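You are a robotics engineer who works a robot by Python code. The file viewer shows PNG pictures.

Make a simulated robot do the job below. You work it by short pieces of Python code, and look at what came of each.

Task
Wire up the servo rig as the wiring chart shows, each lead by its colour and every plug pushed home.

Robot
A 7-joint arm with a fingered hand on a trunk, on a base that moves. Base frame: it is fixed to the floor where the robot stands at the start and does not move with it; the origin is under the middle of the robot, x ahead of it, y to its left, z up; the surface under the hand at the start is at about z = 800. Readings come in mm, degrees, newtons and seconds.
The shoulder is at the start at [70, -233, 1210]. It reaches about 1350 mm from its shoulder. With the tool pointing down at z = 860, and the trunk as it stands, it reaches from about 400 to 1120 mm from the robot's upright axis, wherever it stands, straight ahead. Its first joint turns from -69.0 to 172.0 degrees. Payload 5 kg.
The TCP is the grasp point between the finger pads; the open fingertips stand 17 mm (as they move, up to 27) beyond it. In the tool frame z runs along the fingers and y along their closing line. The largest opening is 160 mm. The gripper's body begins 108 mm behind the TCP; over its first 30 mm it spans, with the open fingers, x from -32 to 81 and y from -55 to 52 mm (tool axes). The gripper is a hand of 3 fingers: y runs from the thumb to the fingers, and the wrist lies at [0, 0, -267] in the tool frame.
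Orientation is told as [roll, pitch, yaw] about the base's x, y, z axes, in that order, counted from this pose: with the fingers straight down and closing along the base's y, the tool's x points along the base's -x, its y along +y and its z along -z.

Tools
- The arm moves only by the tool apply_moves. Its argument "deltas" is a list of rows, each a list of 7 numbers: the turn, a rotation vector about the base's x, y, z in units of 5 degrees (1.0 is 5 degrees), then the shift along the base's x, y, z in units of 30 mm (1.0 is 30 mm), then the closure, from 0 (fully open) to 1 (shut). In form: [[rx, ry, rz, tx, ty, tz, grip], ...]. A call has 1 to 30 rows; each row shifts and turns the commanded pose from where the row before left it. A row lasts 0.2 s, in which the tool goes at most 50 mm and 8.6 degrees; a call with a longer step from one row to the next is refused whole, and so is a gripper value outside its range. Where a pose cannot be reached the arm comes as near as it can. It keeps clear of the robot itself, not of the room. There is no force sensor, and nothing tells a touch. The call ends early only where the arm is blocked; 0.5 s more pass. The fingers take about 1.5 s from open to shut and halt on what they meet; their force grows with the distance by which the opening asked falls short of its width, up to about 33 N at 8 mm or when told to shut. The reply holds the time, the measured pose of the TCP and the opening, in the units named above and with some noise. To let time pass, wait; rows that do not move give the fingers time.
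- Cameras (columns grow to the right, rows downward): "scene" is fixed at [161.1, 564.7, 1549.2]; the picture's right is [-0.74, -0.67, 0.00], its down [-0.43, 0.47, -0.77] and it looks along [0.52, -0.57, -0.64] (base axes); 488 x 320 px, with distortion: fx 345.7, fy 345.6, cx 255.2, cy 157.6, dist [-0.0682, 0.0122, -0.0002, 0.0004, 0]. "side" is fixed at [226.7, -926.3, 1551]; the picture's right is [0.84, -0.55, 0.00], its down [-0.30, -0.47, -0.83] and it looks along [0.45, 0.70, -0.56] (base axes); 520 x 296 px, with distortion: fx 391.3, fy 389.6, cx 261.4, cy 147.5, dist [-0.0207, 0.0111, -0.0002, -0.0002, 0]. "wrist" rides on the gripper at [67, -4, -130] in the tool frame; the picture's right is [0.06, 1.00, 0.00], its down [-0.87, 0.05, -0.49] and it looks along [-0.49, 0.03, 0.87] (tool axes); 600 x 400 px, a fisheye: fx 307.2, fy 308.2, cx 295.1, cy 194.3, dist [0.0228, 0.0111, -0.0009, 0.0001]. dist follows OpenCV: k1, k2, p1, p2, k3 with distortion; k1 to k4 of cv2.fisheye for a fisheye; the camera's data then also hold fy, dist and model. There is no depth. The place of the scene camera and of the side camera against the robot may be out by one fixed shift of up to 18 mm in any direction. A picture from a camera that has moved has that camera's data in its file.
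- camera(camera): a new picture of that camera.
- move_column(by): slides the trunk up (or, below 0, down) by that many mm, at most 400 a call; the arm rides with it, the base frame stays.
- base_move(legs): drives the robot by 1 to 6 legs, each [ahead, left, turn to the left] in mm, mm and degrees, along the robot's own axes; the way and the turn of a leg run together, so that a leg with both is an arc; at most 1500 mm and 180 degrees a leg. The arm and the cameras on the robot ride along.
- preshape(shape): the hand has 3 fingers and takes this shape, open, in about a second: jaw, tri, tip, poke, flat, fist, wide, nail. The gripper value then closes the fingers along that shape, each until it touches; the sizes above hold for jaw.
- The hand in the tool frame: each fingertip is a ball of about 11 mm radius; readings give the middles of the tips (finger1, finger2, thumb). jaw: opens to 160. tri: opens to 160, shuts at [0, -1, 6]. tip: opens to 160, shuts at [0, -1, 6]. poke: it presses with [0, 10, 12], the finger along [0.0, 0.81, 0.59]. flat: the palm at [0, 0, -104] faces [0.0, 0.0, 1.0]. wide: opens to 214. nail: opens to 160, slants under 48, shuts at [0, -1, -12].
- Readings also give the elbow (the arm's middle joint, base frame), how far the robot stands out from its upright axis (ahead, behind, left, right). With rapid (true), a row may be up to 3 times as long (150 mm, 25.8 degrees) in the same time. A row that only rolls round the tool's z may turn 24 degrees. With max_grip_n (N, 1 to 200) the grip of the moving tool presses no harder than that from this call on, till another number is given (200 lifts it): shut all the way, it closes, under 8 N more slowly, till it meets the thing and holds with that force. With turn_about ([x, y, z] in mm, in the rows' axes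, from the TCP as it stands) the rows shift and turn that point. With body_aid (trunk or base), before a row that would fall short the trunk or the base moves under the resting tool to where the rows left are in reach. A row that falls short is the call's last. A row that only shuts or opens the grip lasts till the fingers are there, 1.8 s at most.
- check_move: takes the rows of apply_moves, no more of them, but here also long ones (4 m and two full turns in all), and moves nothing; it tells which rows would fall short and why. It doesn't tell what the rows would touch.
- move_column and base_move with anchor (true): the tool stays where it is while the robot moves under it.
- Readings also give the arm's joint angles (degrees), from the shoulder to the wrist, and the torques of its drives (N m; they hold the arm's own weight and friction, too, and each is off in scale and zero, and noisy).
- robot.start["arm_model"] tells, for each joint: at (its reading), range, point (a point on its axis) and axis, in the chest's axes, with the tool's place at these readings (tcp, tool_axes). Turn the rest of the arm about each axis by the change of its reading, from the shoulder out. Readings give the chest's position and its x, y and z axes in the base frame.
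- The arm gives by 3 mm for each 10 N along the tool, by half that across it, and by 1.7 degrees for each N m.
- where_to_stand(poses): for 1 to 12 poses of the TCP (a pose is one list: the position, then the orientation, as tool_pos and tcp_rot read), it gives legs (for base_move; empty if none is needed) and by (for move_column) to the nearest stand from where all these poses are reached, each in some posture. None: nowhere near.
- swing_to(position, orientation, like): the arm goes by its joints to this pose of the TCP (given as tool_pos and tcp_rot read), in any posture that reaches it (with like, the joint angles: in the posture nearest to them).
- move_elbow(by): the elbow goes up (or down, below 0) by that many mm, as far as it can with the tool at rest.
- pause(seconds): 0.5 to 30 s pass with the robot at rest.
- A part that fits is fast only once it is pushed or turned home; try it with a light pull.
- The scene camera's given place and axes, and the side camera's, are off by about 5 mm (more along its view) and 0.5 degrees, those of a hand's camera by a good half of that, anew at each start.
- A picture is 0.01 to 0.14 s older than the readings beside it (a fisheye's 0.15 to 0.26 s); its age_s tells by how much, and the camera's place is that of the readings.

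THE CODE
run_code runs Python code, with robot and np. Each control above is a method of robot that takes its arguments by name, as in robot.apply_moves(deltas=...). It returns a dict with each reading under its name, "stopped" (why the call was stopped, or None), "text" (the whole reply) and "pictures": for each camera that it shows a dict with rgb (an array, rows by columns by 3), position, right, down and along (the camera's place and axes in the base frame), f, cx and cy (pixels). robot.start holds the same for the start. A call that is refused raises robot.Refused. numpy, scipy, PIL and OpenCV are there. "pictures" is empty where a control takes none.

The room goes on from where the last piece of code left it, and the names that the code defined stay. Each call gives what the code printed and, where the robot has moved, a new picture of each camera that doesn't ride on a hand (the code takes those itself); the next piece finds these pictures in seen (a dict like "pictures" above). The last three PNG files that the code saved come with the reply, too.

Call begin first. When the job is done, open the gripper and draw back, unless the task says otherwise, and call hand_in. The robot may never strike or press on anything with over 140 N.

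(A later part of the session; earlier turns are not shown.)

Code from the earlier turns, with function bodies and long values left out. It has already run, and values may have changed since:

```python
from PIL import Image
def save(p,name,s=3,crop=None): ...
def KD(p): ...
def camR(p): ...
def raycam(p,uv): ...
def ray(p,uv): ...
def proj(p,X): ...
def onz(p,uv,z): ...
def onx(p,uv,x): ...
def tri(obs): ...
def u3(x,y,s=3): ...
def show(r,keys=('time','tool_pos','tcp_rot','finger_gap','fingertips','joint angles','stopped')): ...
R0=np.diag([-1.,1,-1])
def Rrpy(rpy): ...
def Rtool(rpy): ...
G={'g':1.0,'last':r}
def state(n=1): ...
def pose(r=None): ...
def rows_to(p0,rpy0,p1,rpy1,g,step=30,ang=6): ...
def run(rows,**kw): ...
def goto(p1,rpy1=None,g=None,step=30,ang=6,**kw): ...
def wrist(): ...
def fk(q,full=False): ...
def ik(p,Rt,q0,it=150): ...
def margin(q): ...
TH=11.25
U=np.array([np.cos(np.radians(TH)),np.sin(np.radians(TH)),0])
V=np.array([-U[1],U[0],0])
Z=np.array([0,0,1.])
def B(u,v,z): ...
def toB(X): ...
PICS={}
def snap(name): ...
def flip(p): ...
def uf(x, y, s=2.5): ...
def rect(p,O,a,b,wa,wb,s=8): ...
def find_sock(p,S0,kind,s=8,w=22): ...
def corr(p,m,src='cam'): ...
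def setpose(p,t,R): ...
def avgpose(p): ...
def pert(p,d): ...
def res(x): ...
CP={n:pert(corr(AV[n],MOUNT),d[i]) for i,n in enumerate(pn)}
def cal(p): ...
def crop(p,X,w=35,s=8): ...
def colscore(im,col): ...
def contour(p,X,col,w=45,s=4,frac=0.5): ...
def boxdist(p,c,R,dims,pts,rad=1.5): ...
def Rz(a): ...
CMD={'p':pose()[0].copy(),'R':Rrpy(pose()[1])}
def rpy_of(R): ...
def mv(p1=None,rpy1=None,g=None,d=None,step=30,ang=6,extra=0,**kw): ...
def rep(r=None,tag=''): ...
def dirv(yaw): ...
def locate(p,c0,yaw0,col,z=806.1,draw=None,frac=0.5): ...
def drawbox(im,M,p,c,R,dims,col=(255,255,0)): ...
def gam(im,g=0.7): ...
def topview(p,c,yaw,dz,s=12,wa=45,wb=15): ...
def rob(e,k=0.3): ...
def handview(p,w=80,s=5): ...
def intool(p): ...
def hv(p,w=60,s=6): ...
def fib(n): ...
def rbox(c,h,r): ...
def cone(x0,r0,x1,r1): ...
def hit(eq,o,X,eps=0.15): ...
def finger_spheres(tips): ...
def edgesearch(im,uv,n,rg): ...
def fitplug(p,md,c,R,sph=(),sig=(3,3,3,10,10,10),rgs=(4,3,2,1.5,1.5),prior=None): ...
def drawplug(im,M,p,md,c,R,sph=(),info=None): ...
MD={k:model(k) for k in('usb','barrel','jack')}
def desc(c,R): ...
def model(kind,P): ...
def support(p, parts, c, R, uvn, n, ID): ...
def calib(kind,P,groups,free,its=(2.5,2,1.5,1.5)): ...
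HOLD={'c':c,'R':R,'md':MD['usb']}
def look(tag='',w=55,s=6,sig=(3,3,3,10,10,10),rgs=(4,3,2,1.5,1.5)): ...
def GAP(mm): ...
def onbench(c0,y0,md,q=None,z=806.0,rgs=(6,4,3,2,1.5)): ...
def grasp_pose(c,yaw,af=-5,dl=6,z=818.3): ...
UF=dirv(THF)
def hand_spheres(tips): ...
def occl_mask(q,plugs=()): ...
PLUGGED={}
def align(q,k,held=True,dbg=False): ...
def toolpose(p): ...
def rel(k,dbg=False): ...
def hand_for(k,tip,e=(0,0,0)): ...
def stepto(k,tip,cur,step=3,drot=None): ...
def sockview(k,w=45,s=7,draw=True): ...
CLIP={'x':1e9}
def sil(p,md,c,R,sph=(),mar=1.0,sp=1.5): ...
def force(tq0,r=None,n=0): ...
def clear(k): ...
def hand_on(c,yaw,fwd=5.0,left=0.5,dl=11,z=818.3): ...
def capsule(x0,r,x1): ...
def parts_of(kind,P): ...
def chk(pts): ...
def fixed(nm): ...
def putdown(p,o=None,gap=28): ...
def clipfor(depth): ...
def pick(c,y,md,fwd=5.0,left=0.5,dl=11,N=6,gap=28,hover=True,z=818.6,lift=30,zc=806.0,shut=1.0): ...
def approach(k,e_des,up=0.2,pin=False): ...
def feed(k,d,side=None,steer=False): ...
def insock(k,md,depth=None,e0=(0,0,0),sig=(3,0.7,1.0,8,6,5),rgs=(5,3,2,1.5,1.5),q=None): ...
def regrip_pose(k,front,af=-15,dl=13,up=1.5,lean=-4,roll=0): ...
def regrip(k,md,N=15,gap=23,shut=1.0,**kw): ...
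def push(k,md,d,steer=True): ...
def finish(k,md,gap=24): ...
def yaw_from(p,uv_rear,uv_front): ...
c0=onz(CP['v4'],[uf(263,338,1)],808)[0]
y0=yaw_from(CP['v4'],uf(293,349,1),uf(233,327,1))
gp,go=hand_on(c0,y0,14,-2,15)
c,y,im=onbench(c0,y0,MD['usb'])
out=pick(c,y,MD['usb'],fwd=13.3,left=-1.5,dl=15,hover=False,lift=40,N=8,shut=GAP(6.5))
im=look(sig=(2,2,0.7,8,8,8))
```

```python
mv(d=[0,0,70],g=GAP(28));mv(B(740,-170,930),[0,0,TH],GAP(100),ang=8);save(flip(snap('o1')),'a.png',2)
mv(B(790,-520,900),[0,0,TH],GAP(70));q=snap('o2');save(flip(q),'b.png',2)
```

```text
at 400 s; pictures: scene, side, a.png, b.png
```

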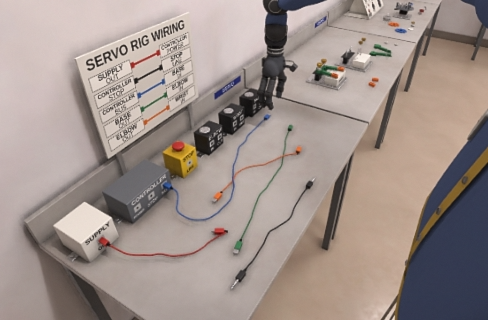

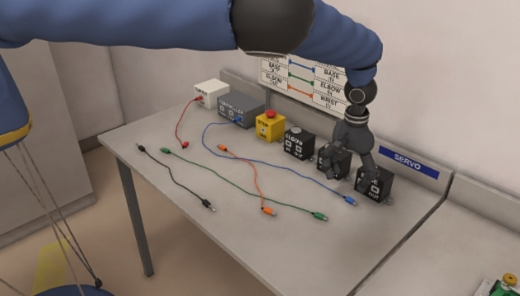

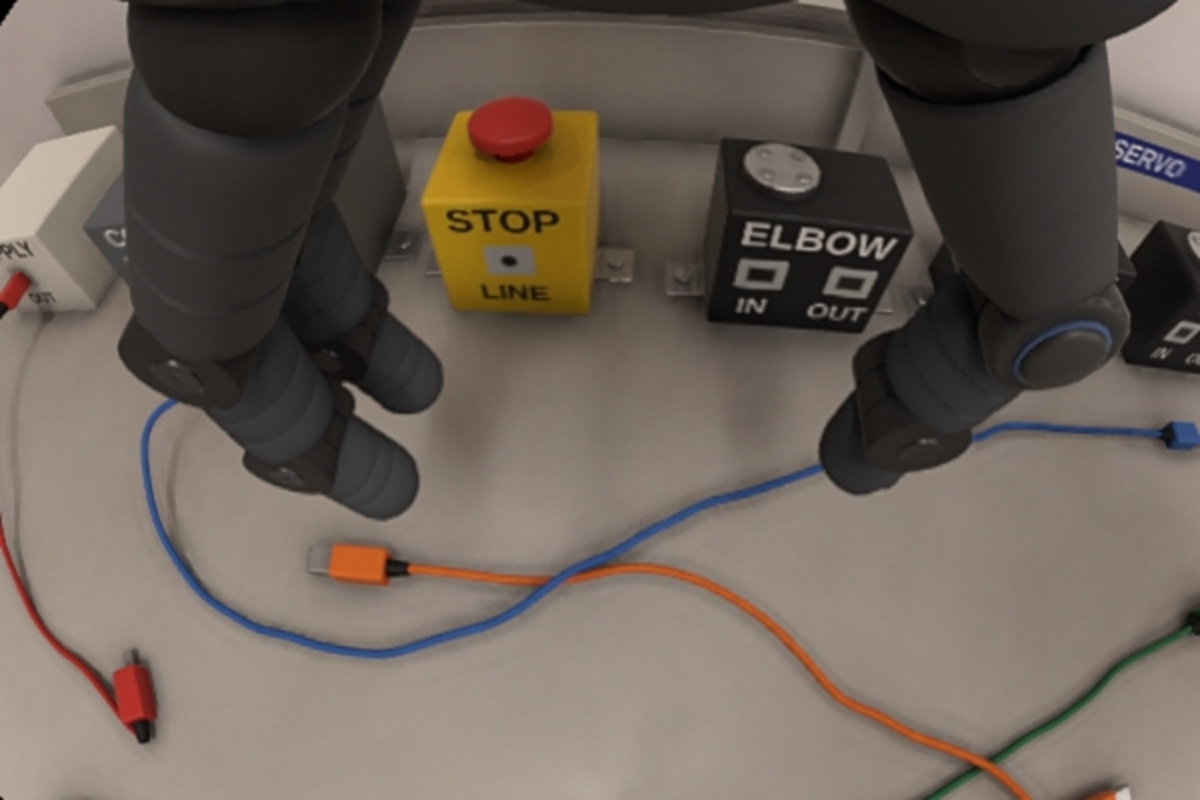

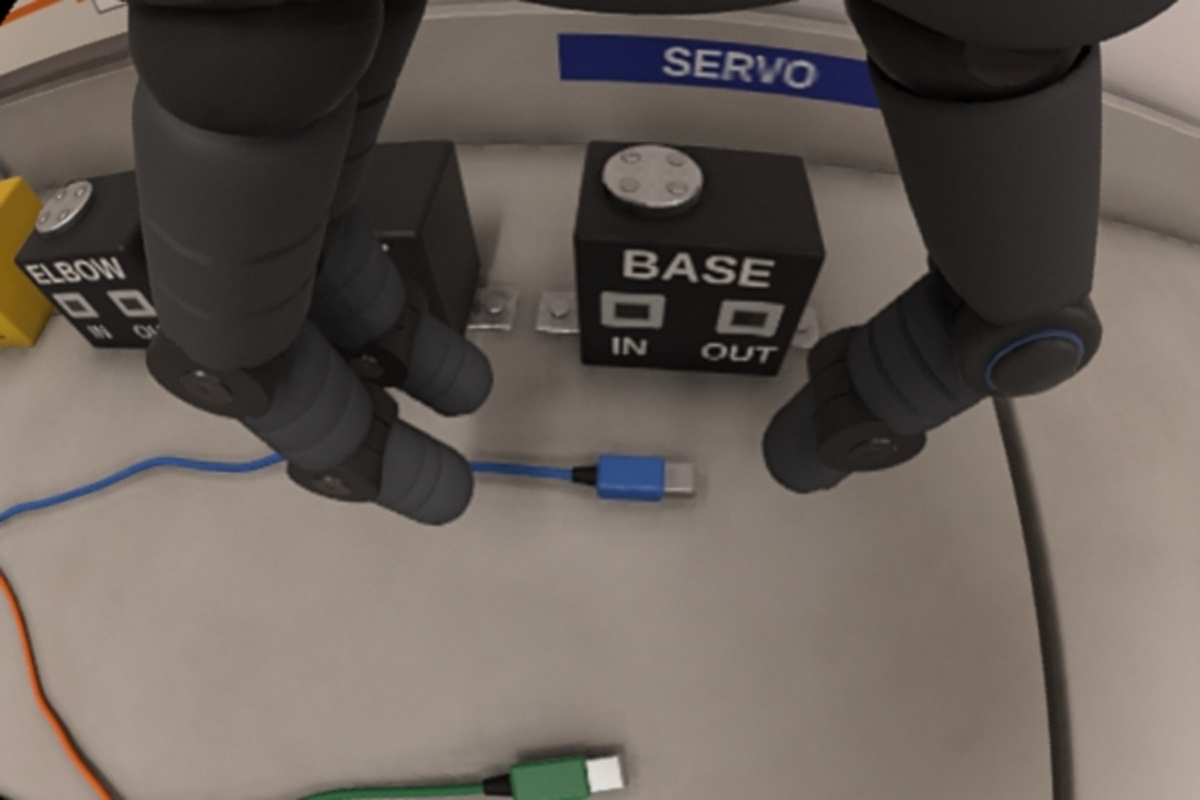

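```python
p=cal(q);c0=onz(p,[uf(631,476,2)],808)[0];y0=yaw_from(p,uf(575,474,2),uf(692,478,2))
c,y,im=onbench(c0,y0,MD['usb'],q);out=[im]
gp=c+dirv(y)*6.5;gp[2]=819;go=[0,0,y+90]
mv(gp+[0,0,30],go,GAP(48));c,y,im=onbench(c,y,MD['usb']);t,Rt=toolpose(cal(G['q']));off=t-CMD['p']
gp=c+dirv(y)*6.5;gp[2]=819.3;go=[0,0,y+90]
mv(gp-off,go,step=6);c,y,im=onbench(c,y,MD['usb']);out.append(im)
r=mv(g=GAP(26),max_grip_n=5);print(r['finger_gap'],r['fingertips'])
mv(d=-U*45-V*5+Z*0.7,step=5);q=snap('t');save(gam(flip(q)[100:320,170:450]),'b.png',3)
mv(g=GAP(48));c,y,im=onbench(c-U*45-V*5,y,MD['usb']);out.append(im);mv(d=[0,0,40])
Image.fromarray(np.hstack(out)).save('a.png')
```

```text
bench plug [ 816.1  -524.99  805.97] [  0.01   0.   -78.9 ] n 124 res 0.13
bench plug [ 816.82 -525.33  805.93] [  0.02  -0.07 -79.  ] n 158 res 0.17
bench plug [ 816.   -525.28  805.85] [ -0.01  -0.18 -78.94] n 185 res 0.18
31.5 [[14.7, 23.2, 6.1], [-15.3, 25.4, 6.1], [-0.7, -25.6, 3.7]]
bench plug [ 772.7  -533.41  806.12] [ -0.15   0.14 -78.78] n 175 res 0.19
at 411 s; pictures: scene, side, b.png, a.png
```

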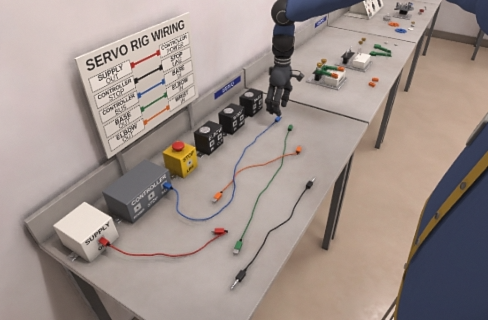

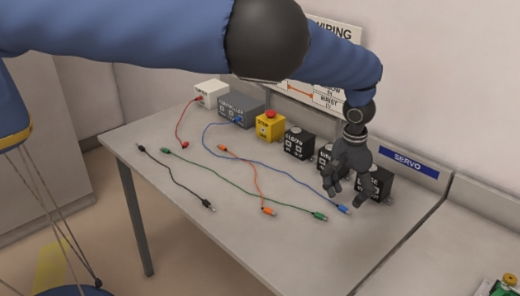

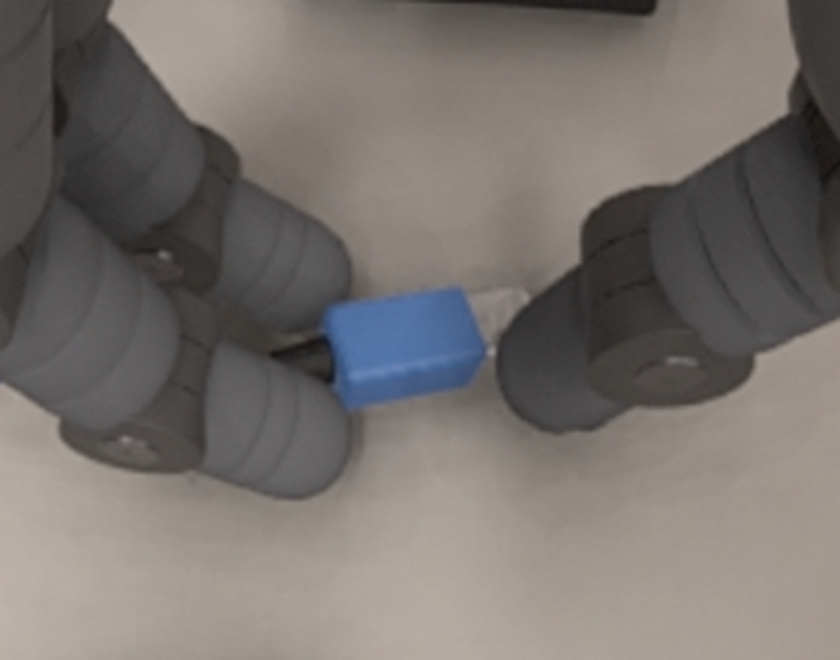

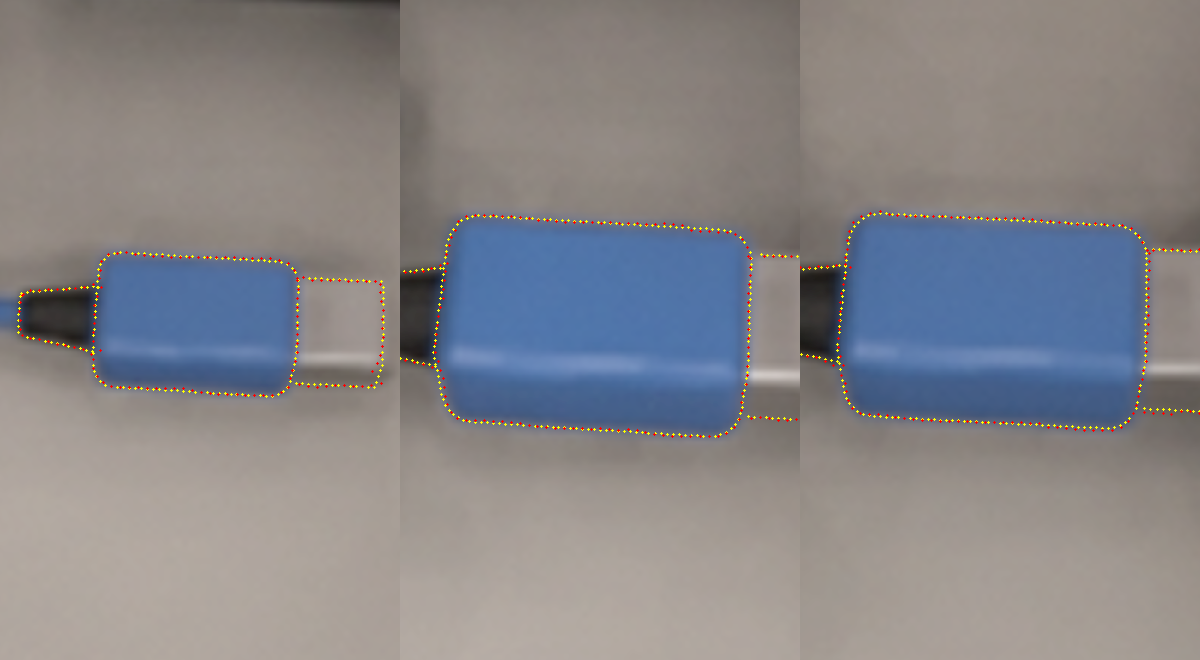

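```python
BLUE=(c.copy(),y)
p=cal(PICS['o1']);c0=onz(p,[uf(359,563,2)],808)[0];y0=yaw_from(p,uf(408,569,2),uf(310,561,2));print(toB(c0),y0)
mv(B(740,-400,900),[0,0,TH+20],GAP(28));gp,go=hand_on(c0,y0,4.5,0.8,10);mv(gp+[0,0,70],go,ang=8)
out=pick(c0,y0,MD['usb'],fwd=4.6,left=0.8,dl=10,lift=35,N=6,z=817.8)
Image.fromarray(np.hstack(out)).save('a.png');save(flip(G['q']),'b.png',2)
```

```text
[727.34 -57.89 808.  ] 103.93123877780694
bench plug [728.08 -59.51 806.03] [  0.12  -0.21 103.44] n 153 res 0.16
bench plug [728.55 -58.31 806.  ] [  0.12  -0.15 103.29] n 167 res 0.17
bench plug [728.14 -58.86 806.08] [  0.03  -0.45 103.35] n 165 res 0.16
before closing fwd,left,up [  4.63   0.72 -12.54] rpy [ 0.14  0.34 -9.91] z 818.6
closed t 422.1 fwd,left,up [  5.1    0.28 -12.42] rpy [-1.7  -0.66 -9.94] n 95 res 0.16 gap 10.0 [[14.6, 14.4, 5.5], [-15.0, 15.0, 6.1], [0.6, -16.4, 4.3]]
lifted t 425.6 fwd,left,up [  5.55   0.42 -13.  ] rpy [ -0.61  -3.1  -10.37] n 102 res 0.13 gap 9.8 [[14.6, 14.4, 5.5], [-15.0, 15.0, 6.1], [0.6, -16.4, 4.3]]
at 426 s; pictures: scene, side, a.png, b.png
```

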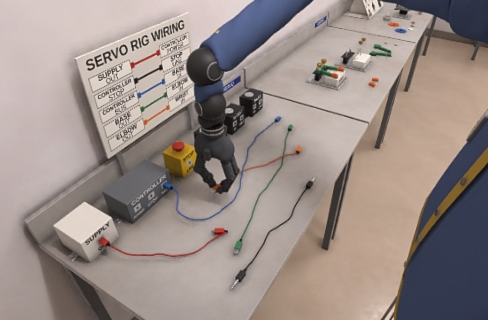

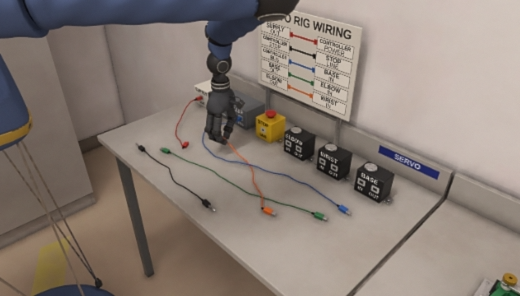

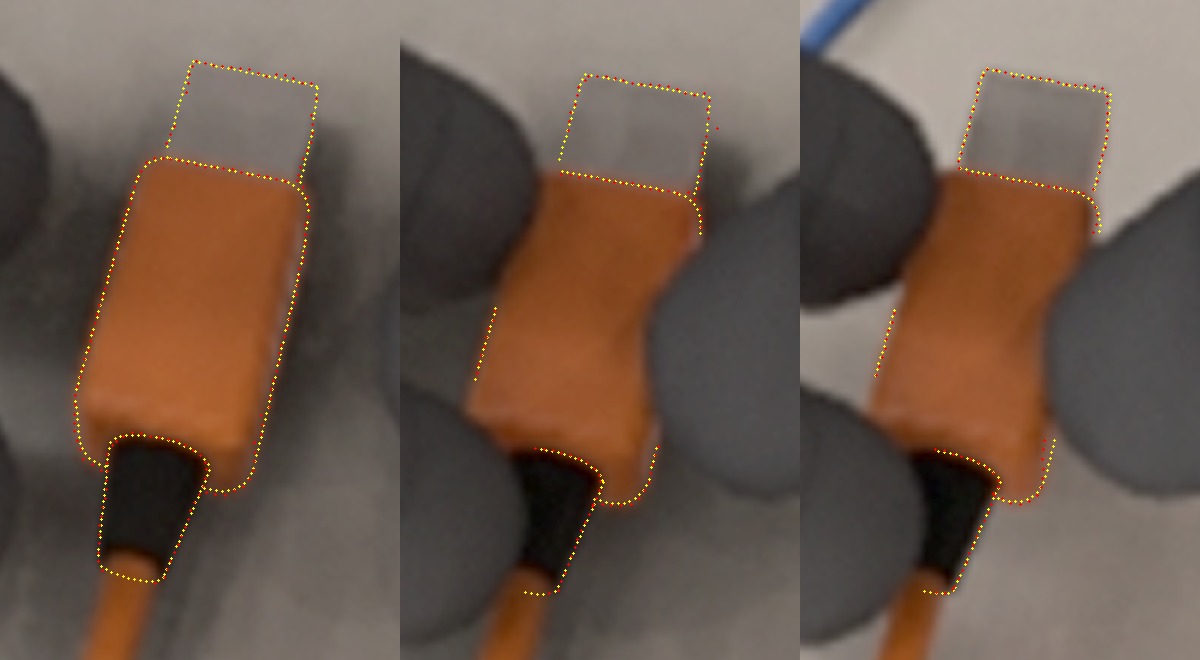

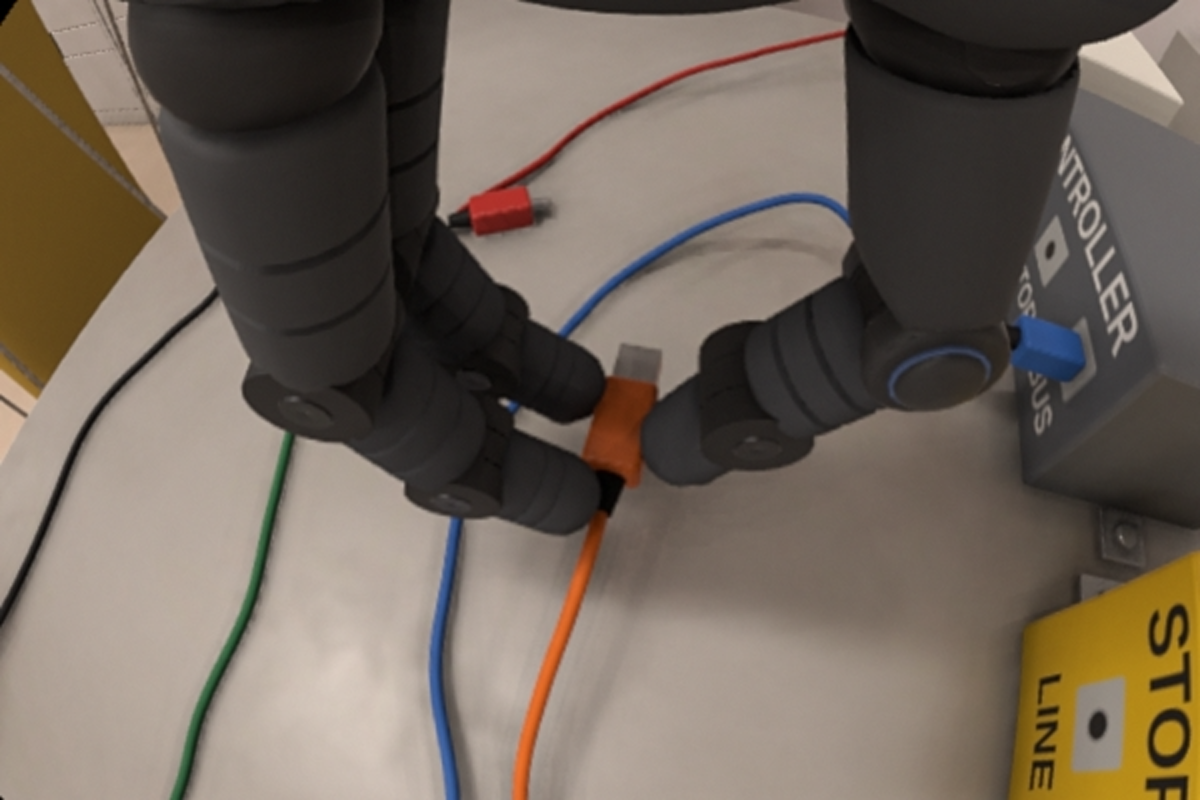

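```python
mv(B(775,-110,856),[0,0,70],step=10,ang=5);mv(B(795,-200,856),[0,0,30],step=10,ang=5)
out=approach('elbout',[0,-1,0],up=0.2,pin=True)
Image.fromarray(np.hstack(out)).save('a.png');save(flip(G['q']),'b.png',2)
```

```text
t 432.3 fwd,left,up [  5.91   0.29 -12.96] rpy [ -2.34  -4.44 -11.06] n 98 res 0.18 gap 9.8 [[15.1, 13.0, 6.1], [-15.0, 15.0, 6.1], [0.6, -16.4, 4.3]]
hand [ 828.25 -279.95  854.49] [ 2.96  2.93 22.37]
 t 433.9 fwd,left,up [  5.92   0.22 -12.9 ] rpy [ -3.73  -6.14 -11.34] n 99 res 0.18 gap 9.8 [[15.1, 13.0, 6.1], [-15.0, 15.0, 6.1], [0.6, -16.4, 4.3]]
   tip(fwd,left,up) [-16.99  -0.12   1.28] rpy [-1.72 -2.96 -0.41] | hand-cmd [-3.06  0.21  0.19] al [-0.3  -0.18 -0.15] 0.12 29834 tq [42.63, 4.94, 19.74, -3.32, 0.55, 0.65, -0.77]
 t 436.0 fwd,left,up [  6.     0.18 -12.96] rpy [ -3.53  -7.75 -11.55] n 96 res 0.21 gap 9.8 [[15.1, 13.0, 6.1], [-15.0, 15.0, 6.1], [0.6, -16.4, 4.3]]
   tip(fwd,left,up) [-4.42 -0.05  0.5 ] rpy [-0.52 -3.5  -0.4 ] | hand-cmd [-2.55  0.28 -0.18] al [-0.6   0.5  -0.06] 0.15 16216 tq [44.33, 6.51, 20.23, -2.81, 0.69, 0.67, -0.76]
 t 437.0 fwd,left,up [  5.83   0.25 -13.01] rpy [ -3.89  -9.55 -11.74] n 94 res 0.17 gap 9.8 [[15.1, 13.0, 6.1], [-15.0, 15.0, 6.1], [0.6, -16.4, 4.3]]
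   tip(fwd,left,up) [-1.72  0.82  0.66] rpy [-0.87 -5.31 -0.63] | hand-cmd [-2.03  1.15 -0.45] al [-0.33 -0.35 -0.06] 0.16 14242 tq [44.33, 5.27, 19.63, -3.76, 0.6, 0.74, -0.75]
at 438 s; pictures: scene, side, a.png, b.png
```

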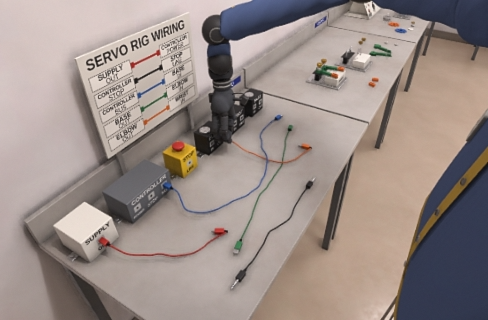

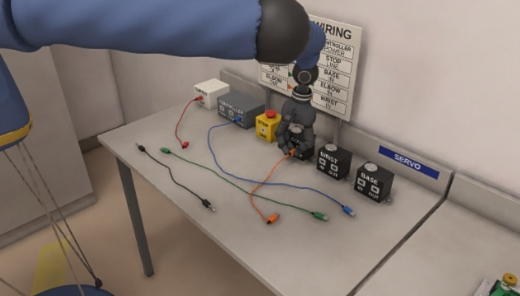

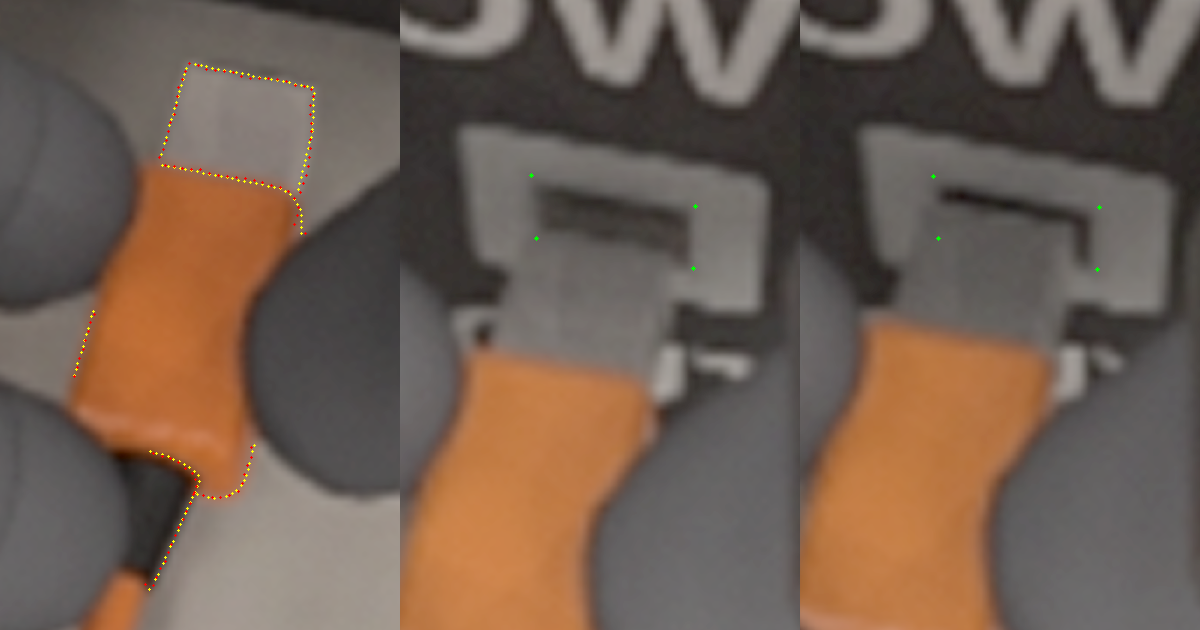

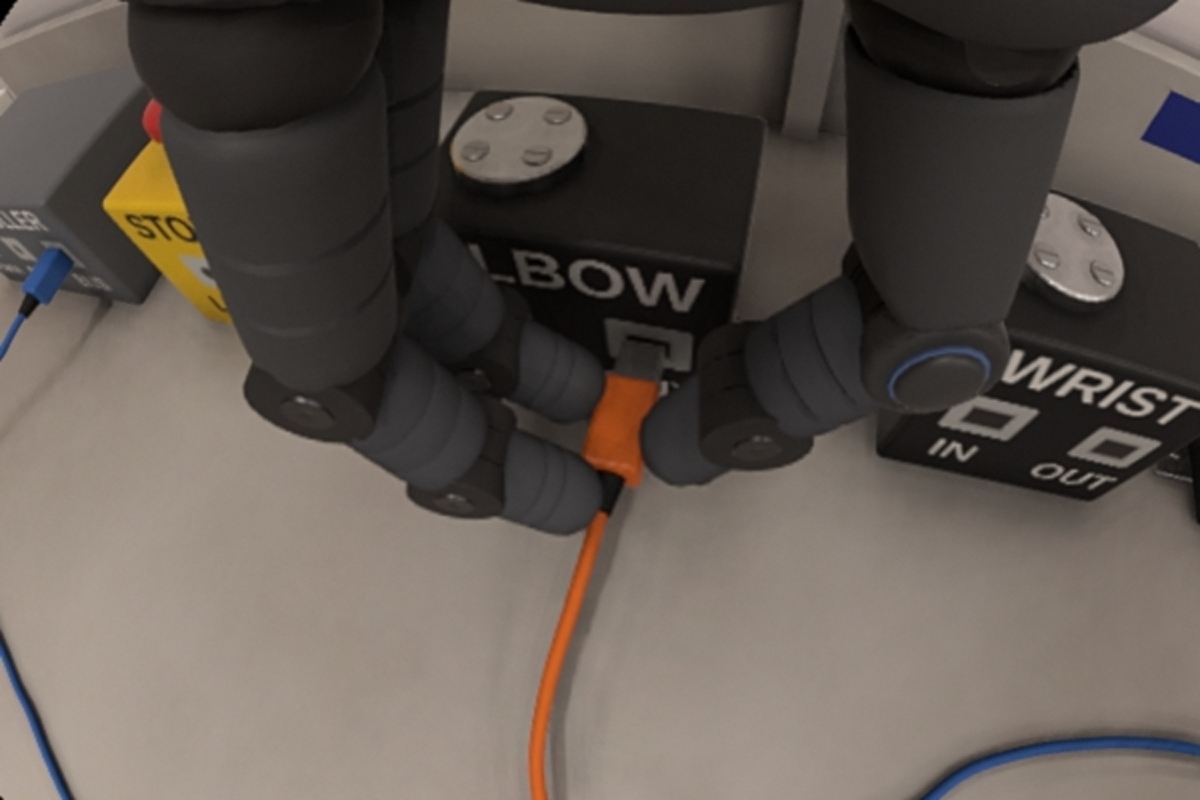

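```python
q=G['q'];qt=intool(q);sph=finger_spheres(q['tips']);out=[]
for clip in (1e9,13.2):
  for pit in (-3,-9):
    CLIP['x']=clip
    c,R,info=fitplug(qt,HOLD['md'],R0@[5.8,0.25,-12.9],R0@Rrpy([-2.5,pit,-11.3]),sph,sig=(1,1,0.3,4,6,4),rgs=(2,1.5,1.5));print(clip,*desc(c,R),round(info['res'],2),info['sd'])
    if pit==-3:
        im,M=hv(q,55,8);im=gam(im,0.6);drawplug(im,M,qt,HOLD['md'],c,R,sph,info);out.append(im[::-1,::-1][:,180:-180])
Image.fromarray(np.hstack(out)).save('a.png')
```

```text
1000000000.0 fwd,left,up [  5.75   0.27 -12.92] rpy [ -3.47  -9.78 -11.75] 0.17 [0.17 0.05 0.27 1.12 0.85 0.29]
1000000000.0 fwd,left,up [  5.75   0.28 -12.94] rpy [ -3.55 -10.   -11.78] 0.16 [0.16 0.05 0.26 1.11 0.86 0.29]
13.2 fwd,left,up [  5.72   0.2  -12.86] rpy [ -1.77  -4.65 -11.47] 0.13 [0.16 0.11 0.27 1.5  0.84 0.5 ]
13.2 fwd,left,up [  5.75   0.22 -12.89] rpy [ -1.53  -4.79 -11.4 ] 0.12 [0.16 0.11 0.26 1.47 0.85 0.51]
at 438 s; pictures: a.png
```

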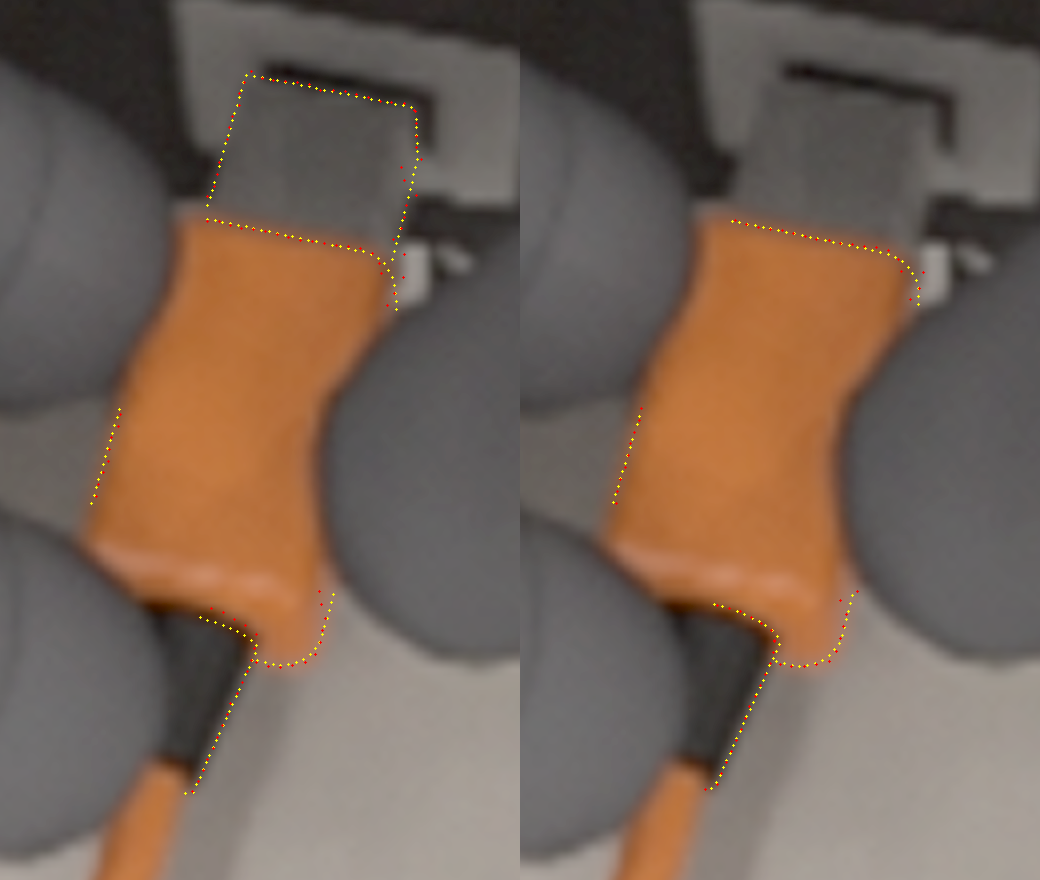

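```python
HOLD['c'],HOLD['R']=c,R;CLIP['x']=13.2
tip,e=rel('elbout')
def lineup(k,up=0.2,tol=0.35,at=-1.5):
    for i in range(4):
        CLIP['x']=13.2;look(sig=(1,1,0.3,2,2,2),rgs=(2,1.5,1.5));tip,e=rel(k);G['tip']=tip;G['e']=e
        if abs(tip[1])<tol and abs(tip[2]-up)<tol*1.5: break
        stepto(k,[at,0,up],tip)
    return sockview(k)
out=[lineup('elbout')]
out.append(feed('elbout',2.0));out.append(feed('elbout',2.0))
Image.fromarray(np.hstack(out)).save('a.png')
```

```text
tip(fwd,left,up) [-1.68  1.01 -1.22] rpy [ 1.5  -0.58 -0.04] | hand-cmd [-2.03  1.15 -0.45] al [-0.33 -0.35 -0.07] 0.16 14398 tq [44.33, 5.27, 19.63, -3.76, 0.6, 0.74, -0.75]
 t 438.6 fwd,left,up [  5.71   0.23 -12.86] rpy [ -1.18  -4.62 -11.39] n 61 res 0.11 gap 9.8 [[15.1, 13.0, 6.1], [-15.0, 15.0, 6.1], [0.6, -16.4, 4.3]]
   tip(fwd,left,up) [-1.64  1.06 -1.3 ] rpy [ 1.86 -0.41 -0.03] | hand-cmd [-1.96  1.19 -0.49] al [-0.25 -0.3  -0.  ] 0.16 14469 tq [44.31, 5.46, 19.72, -3.33, 0.66, 0.7, -0.68]
 t 439.5 fwd,left,up [  5.7   0.2 -12.8] rpy [ -1.27  -4.6  -11.5 ] n 62 res 0.13 gap 9.8 [[15.1, 13.0, 6.1], [-15.0, 15.0, 6.1], [0.6, -16.4, 4.3]]
   tip(fwd,left,up) [-1.33 -0.46 -0.22] rpy [ 1.78 -0.39 -0.18] | hand-cmd [-1.79  0.83 -0.96] al [-0.12  0.07 -0.45] 0.16 13256 tq [44.79, 5.81, 19.58, -2.96, 0.55, 0.65, -0.83]
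 t 440.5 fwd,left,up [  5.68   0.2  -12.76] rpy [ -1.42  -4.74 -11.49] n 61 res 0.12 gap 9.8 [[15.1, 13.0, 6.1], [-15.0, 15.0, 6.1], [0.6, -16.4, 4.3]]
   tip(fwd,left,up) [-1.55 -0.27 -0.09] rpy [ 1.64 -0.53 -0.18] | hand-cmd [-1.82  0.56 -1.35] al [-0.66  0.83  0.14] 0.16 13101 tq [45.56, 6.07, 19.57, -3.2, 0.56, 0.61, -0.81]
 t 441.7 fwd,left,up [  5.35  -0.02 -12.77] rpy [ -4.19  -3.67 -12.14] n 56 res 0.1 gap 9.6 [[15.1, 13.0, 6.1], [-15.0, 15.0, 6.1], [-0.7, -15.0, 4.2]]
   tip(fwd,left,up) [-0.28 -0.55 -0.26] rpy [-1.22  0.63 -0.73] | hand-cmd [-2.26  0.8  -1.03] al [0.09 1.   0.48] 0.16 12058 tq [45.19, 5.53, 19.78, -3.78, 0.55, 0.68, -0.79]
   F [ 0.07 -0.27  0.54] finger,thumb [-17.51 -25.45]
 t 442.8 fwd,left,up [  4.94   0.12 -12.84] rpy [ -4.84  -2.22 -11.74] n 57 res 0.11 gap 9.5 [[15.1, 13.0, 6.1], [-15.1, 15.6, 5.8], [-0.7, -15.0, 4.2]]
   tip(fwd,left,up) [ 0.49 -0.03 -0.14] rpy [-1.85  2.1  -0.3 ] | hand-cmd [-3.02  1.09 -0.25] al [ 0.34 -0.92  0.75] 0.16 11455 tq [46.27, 5.08, 20.24, -4.09, 1.22, 0.27, -0.93]
   F [ 2.33 -0.36  0.03] finger,thumb [-16.27 -24.23]
at 443 s; pictures: scene, side, a.png
```

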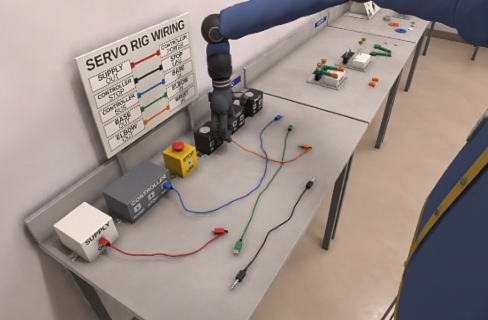

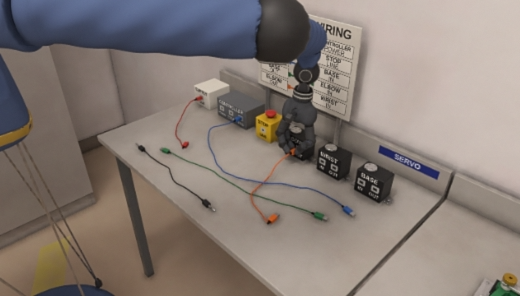

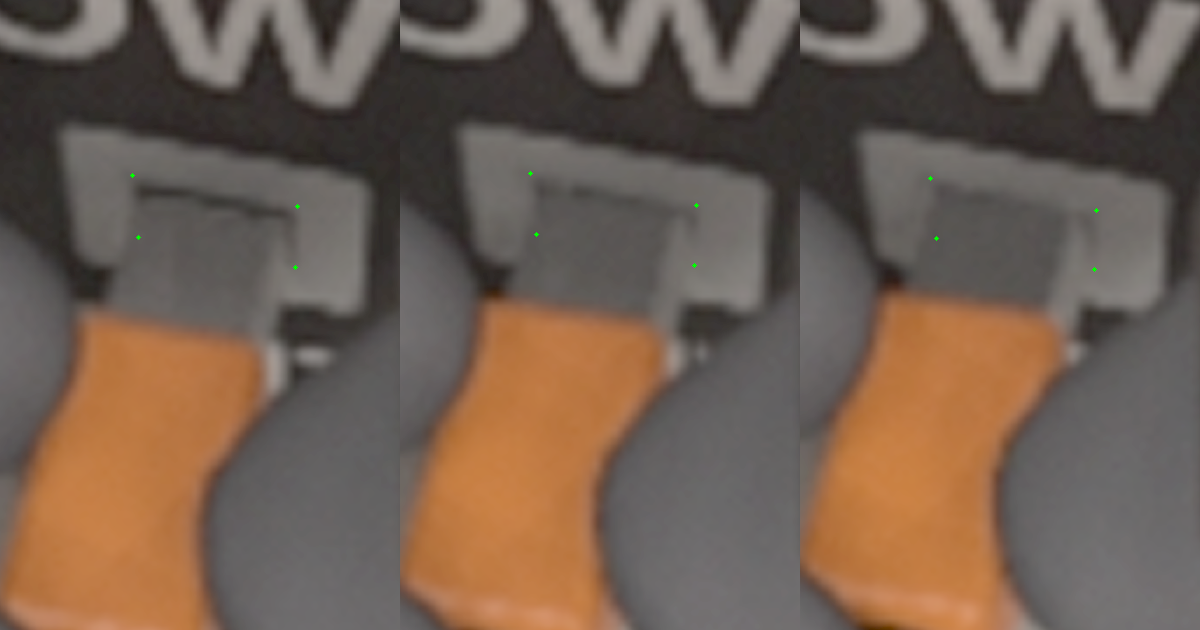

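```python
def stage1(k,fmax=9,nmax=6,d=1.8):
    out=[]
    for i in range(nmax):
        out.append(feed(k,d,steer=True))
        cl=clear(k)
        if G['F'][0]>fmax or cl[1,0]>-11.8: break
    return out[-4:]
out=stage1('elbout');Image.fromarray(np.hstack(out)).save('a.png')
```

```text
t 443.8 fwd,left,up [  4.29   0.77 -12.92] rpy [ -5.5   -3.81 -11.97] n 57 res 0.16 gap 9.3 [[15.1, 13.0, 6.1], [-15.1, 15.6, 5.8], [-0.7, -15.0, 4.2]]
   tip(fwd,left,up) [ 0.4  -0.43  0.56] rpy [-2.43  0.67 -0.49] | hand-cmd [-4.13  0.35  0.38] al [ 1.04 -0.21  0.02] 0.16 11112 tq [48.8, 5.04, 22.17, -6.82, 2.29, -0.74, -0.76]
   F [ 6.91 -1.76  0.5 ] finger,thumb [-15.63 -23.52]
 t 444.8 fwd,left,up [  3.74   1.27 -13.02] rpy [ -3.49  -3.98 -11.74] n 61 res 0.13 gap 9.4 [[15.6, 14.6, 6.7], [-15.1, 15.6, 5.8], [-0.7, -15.0, 4.2]]
   tip(fwd,left,up) [ 0.63 -0.28  0.06] rpy [-0.38  0.55 -0.13] | hand-cmd [-5.04  0.16  0.02] al [-0.28 -0.69 -0.76] 0.16 9285 tq [49.53, 4.69, 22.6, -7.37, 3.31, -1.05, -0.69]
   F [ 9.71 -1.16 -0.89] finger,thumb [-14.79 -22.6 ]
at 445 s; pictures: scene, side, a.png
```

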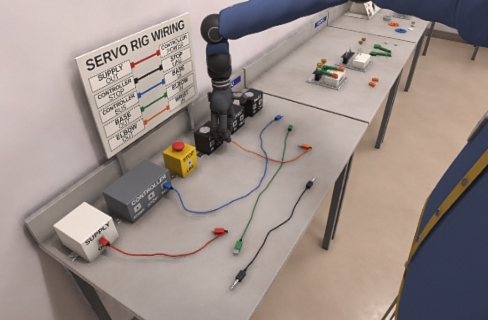

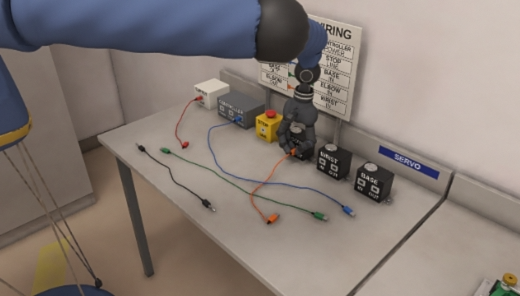

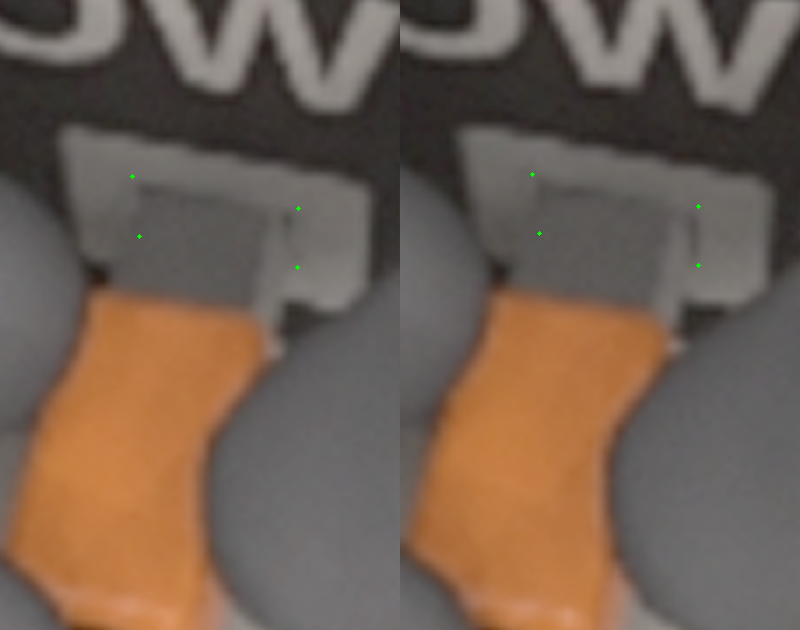

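```python
out=[feed('elbout',-4.5)]
tip=G['tip'];out.append(feed('elbout',0,[-tip[1],-0.8-tip[2]]))
out.append(feed('elbout',1.8));out.append(feed('elbout',1.8))
Image.fromarray(np.hstack(out)).save('a.png')
```

```text
t 446.4 fwd,left,up [  4.23   0.79 -13.08] rpy [ -3.92  -3.88 -11.16] n 62 res 0.18 gap 9.6 [[15.0, 14.9, 6.3], [-15.0, 15.7, 7.0], [-0.7, -15.0, 4.2]]
   tip(fwd,left,up) [-0.65 -0.55  0.25] rpy [-0.9   0.36  0.28] | hand-cmd [-2.45  0.11  0.26] al [-0.24 -0.21 -0.53] 0.16 11146 tq [44.64, 6.64, 19.87, -4.24, 0.5, 0.49, -0.81]
   F [ 0.33 -0.95  0.09] finger,thumb [-16.82 -24.53]
 t 447.4 fwd,left,up [  4.19   0.82 -13.2 ] rpy [ -5.81  -5.82 -11.92] n 62 res 0.13 gap 9.5 [[15.0, 14.9, 6.3], [-15.0, 15.7, 7.0], [-0.7, -15.0, 4.2]]
   tip(fwd,left,up) [-0.14 -0.24 -0.96] rpy [-2.8  -1.5  -0.54] | hand-cmd [-1.87  0.18 -0.57] al [-0.48 -0.54  0.45] 0.16 11812 tq [45.05, 6.83, 19.09, -3.01, 0.82, 0.3, -0.67]
   F [ 1.24 -0.89 -0.96] finger,thumb [-16.26 -23.95]
 t 448.5 fwd,left,up [  3.99   1.01 -13.38] rpy [ -5.91  -6.74 -12.5 ] n 46 res 0.15 gap 8.3 [[15.3, 12.9, 6.6], [-15.5, 15.2, 7.2], [-0.4, -13.6, 3.8]]
   tip(fwd,left,up) [-0.3  -0.27 -0.62] rpy [-2.9  -2.35 -1.15] | hand-cmd [-3.56  0.24 -0.44] al [-0.04  0.19 -0.5 ] 0.16 10925 tq [46.68, 5.6, 20.61, -4.45, 1.34, 0.09, -0.73]
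   F [ 2.99 -0.76  0.26] finger,thumb [-15.59 -24.38]
 t 449.4 fwd,left,up [  3.83   1.29 -13.53] rpy [ -6.75  -7.26 -11.98] n 45 res 0.16 gap 8.4 [[15.3, 12.9, 6.6], [-15.5, 15.2, 7.2], [-0.4, -13.6, 3.8]]
   tip(fwd,left,up) [-0.07 -0.12 -0.27] rpy [-3.73 -2.79 -0.59] | hand-cmd [-4.87 -0.09 -0.15] al [ 0.09  0.45 -0.04] 0.16 10700 tq [46.93, 5.23, 20.47, -6.06, 2.07, -0.4, -0.73]
   F [ 5.55 -1.1  -1.58] finger,thumb [-15.14 -23.88]
at 449 s; pictures: scene, side, a.png
```

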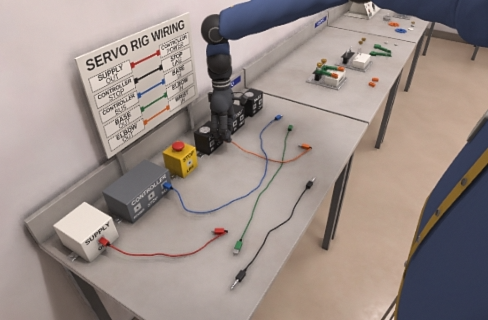

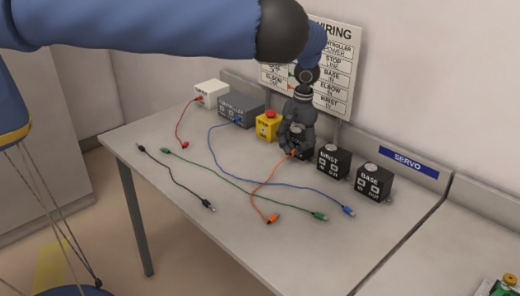

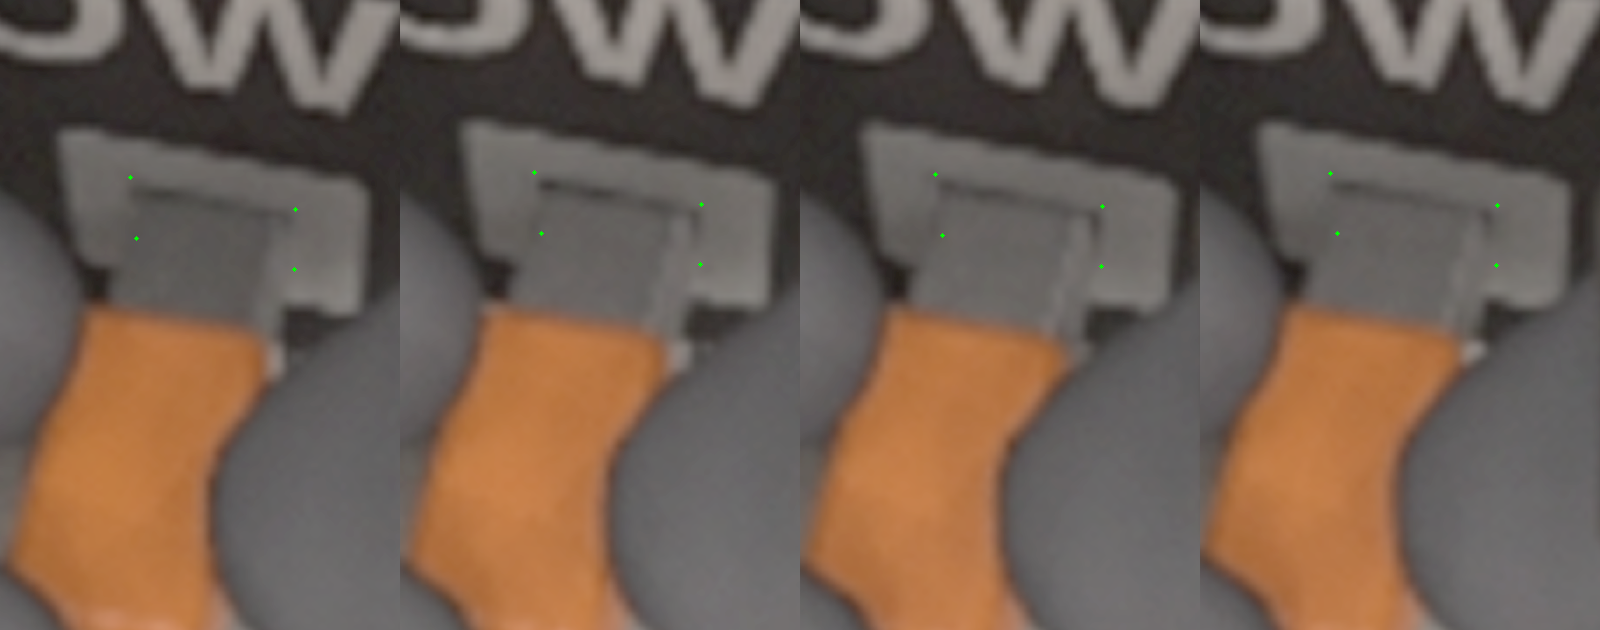

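```python
out=[];mv(d=-UF*4,step=2)
CLIP['x']=13.2;look(sig=(1,1,0.2,2,2,2),rgs=(2,1.5,1.5));tip,e=rel('elbout')
stepto('elbout',[-1.5,0,0.1],tip,drot=[-e[0],-e[1]*0.5,-e[2]])
out.append(lineup('elbout',up=0.1,tol=0.25,at=-1.2))
out.append(feed('elbout',1.5));out.append(feed('elbout',1.5))
Image.fromarray(np.hstack(out)).save('a.png')
```

```text
t 451.0 fwd,left,up [  4.13   0.83 -13.51] rpy [ -6.57  -7.21 -12.73] n 53 res 0.2 gap 7.2 [[15.6, 13.1, 7.0], [-15.5, 15.2, 7.2], [0.0, -14.7, 3.8]]
   tip(fwd,left,up) [-1.28 -0.56  0.24] rpy [-3.6  -2.95 -1.45] | hand-cmd [-2.52  0.23  0.31] al [-0.15  0.28 -0.26] 0.17 11780 tq [44.62, 6.62, 19.88, -4.42, 0.43, 0.48, -0.78]
 t 452.6 fwd,left,up [  4.08   0.73 -13.62] rpy [ -7.37  -7.32 -13.11] n 40 res 0.21 gap 7.7 [[14.9, 11.8, 6.5], [-15.5, 15.2, 7.2], [0.0, -14.7, 3.8]]
   tip(fwd,left,up) [-1.32 -0.11 -0.52] rpy [-1.1  -1.27 -0.74] | hand-cmd [-2.28  0.51 -0.12] al [-0.63  0.06 -0.6 ] 0.18 11206 tq [45.73, 7.04, 19.29, -3.46, 0.72, 0.52, -0.74]
 t 453.6 fwd,left,up [  4.18   0.85 -13.69] rpy [ -8.65  -6.89 -13.18] n 37 res 0.2 gap 8.1 [[14.9, 11.8, 6.5], [-14.4, 15.5, 6.0], [-0.6, -13.8, 3.3]]
   tip(fwd,left,up) [-1.27  0.05 -0.83] rpy [-2.38 -0.82 -0.76] | hand-cmd [-2.41  0.43 -0.8 ] al [-0.66  0.1  -0.55] 0.18 11193 tq [45.85, 7.29, 19.57, -4.29, 0.72, 0.43, -0.84]
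 t 454.9 fwd,left,up [  4.89   1.04 -13.62] rpy [ -8.74  -6.92 -13.32] n 8 res 0.19 gap 0.0 [[15.1, 8.6, 6.2], [-14.7, 9.2, 6.0], [0.5, -9.7, 4.5]]
   tip(fwd,left,up) [0.2  0.24 0.19] rpy [-2.48 -0.82 -0.94] | hand-cmd [-1.66  0.4  -0.74] al [0.56 0.28 0.6 ] 0.16 8186 tq [44.32, 6.21, 19.66, -2.85, 0.52, 0.82, -0.75]
 t 456.0 fwd,left,up [  5.26   2.48 -13.83] rpy [ -8.97  -6.94 -13.21] n 3 res 0.2 gap 0.0 [[15.0, 5.8, 5.1], [-15.4, 6.6, 5.1], [-0.1, -7.5, 4.2]]
   tip(fwd,left,up) [0.82 1.71 0.27] rpy [-2.73 -0.85 -0.82] | hand-cmd [-2.57  0.33 -0.63] al [ 0.01 -0.18 -0.12] 0.15 5147 tq [44.67, 5.6, 19.96, -2.57, 0.51, 0.83, -0.72]
   F [-0.4   0.2   0.37] finger,thumb [-13.52 -25.25]
 t 457.2 fwd,left,up [  5.37   2.93 -13.89] rpy [ -9.03  -6.93 -13.26] n 2 res 0.01 gap 0.0 [[15.0, 5.8, 5.1], [-15.4, 6.6, 5.1], [-0.1, -7.5, 4.2]]
   tip(fwd,left,up) [2.49 1.47 0.44] rpy [-2.81 -0.84 -0.89] | hand-cmd [-2.41 -0.34 -0.44] al [-0.3  -0.31 -0.48] 0.13 3864 tq [45.66, 5.95, 18.88, -3.01, 0.65, 0.75, -0.83]
   F [0.08 0.02 0.22] finger,thumb [-11.85 -23.59]
at 457 s; pictures: scene, side, a.png
```

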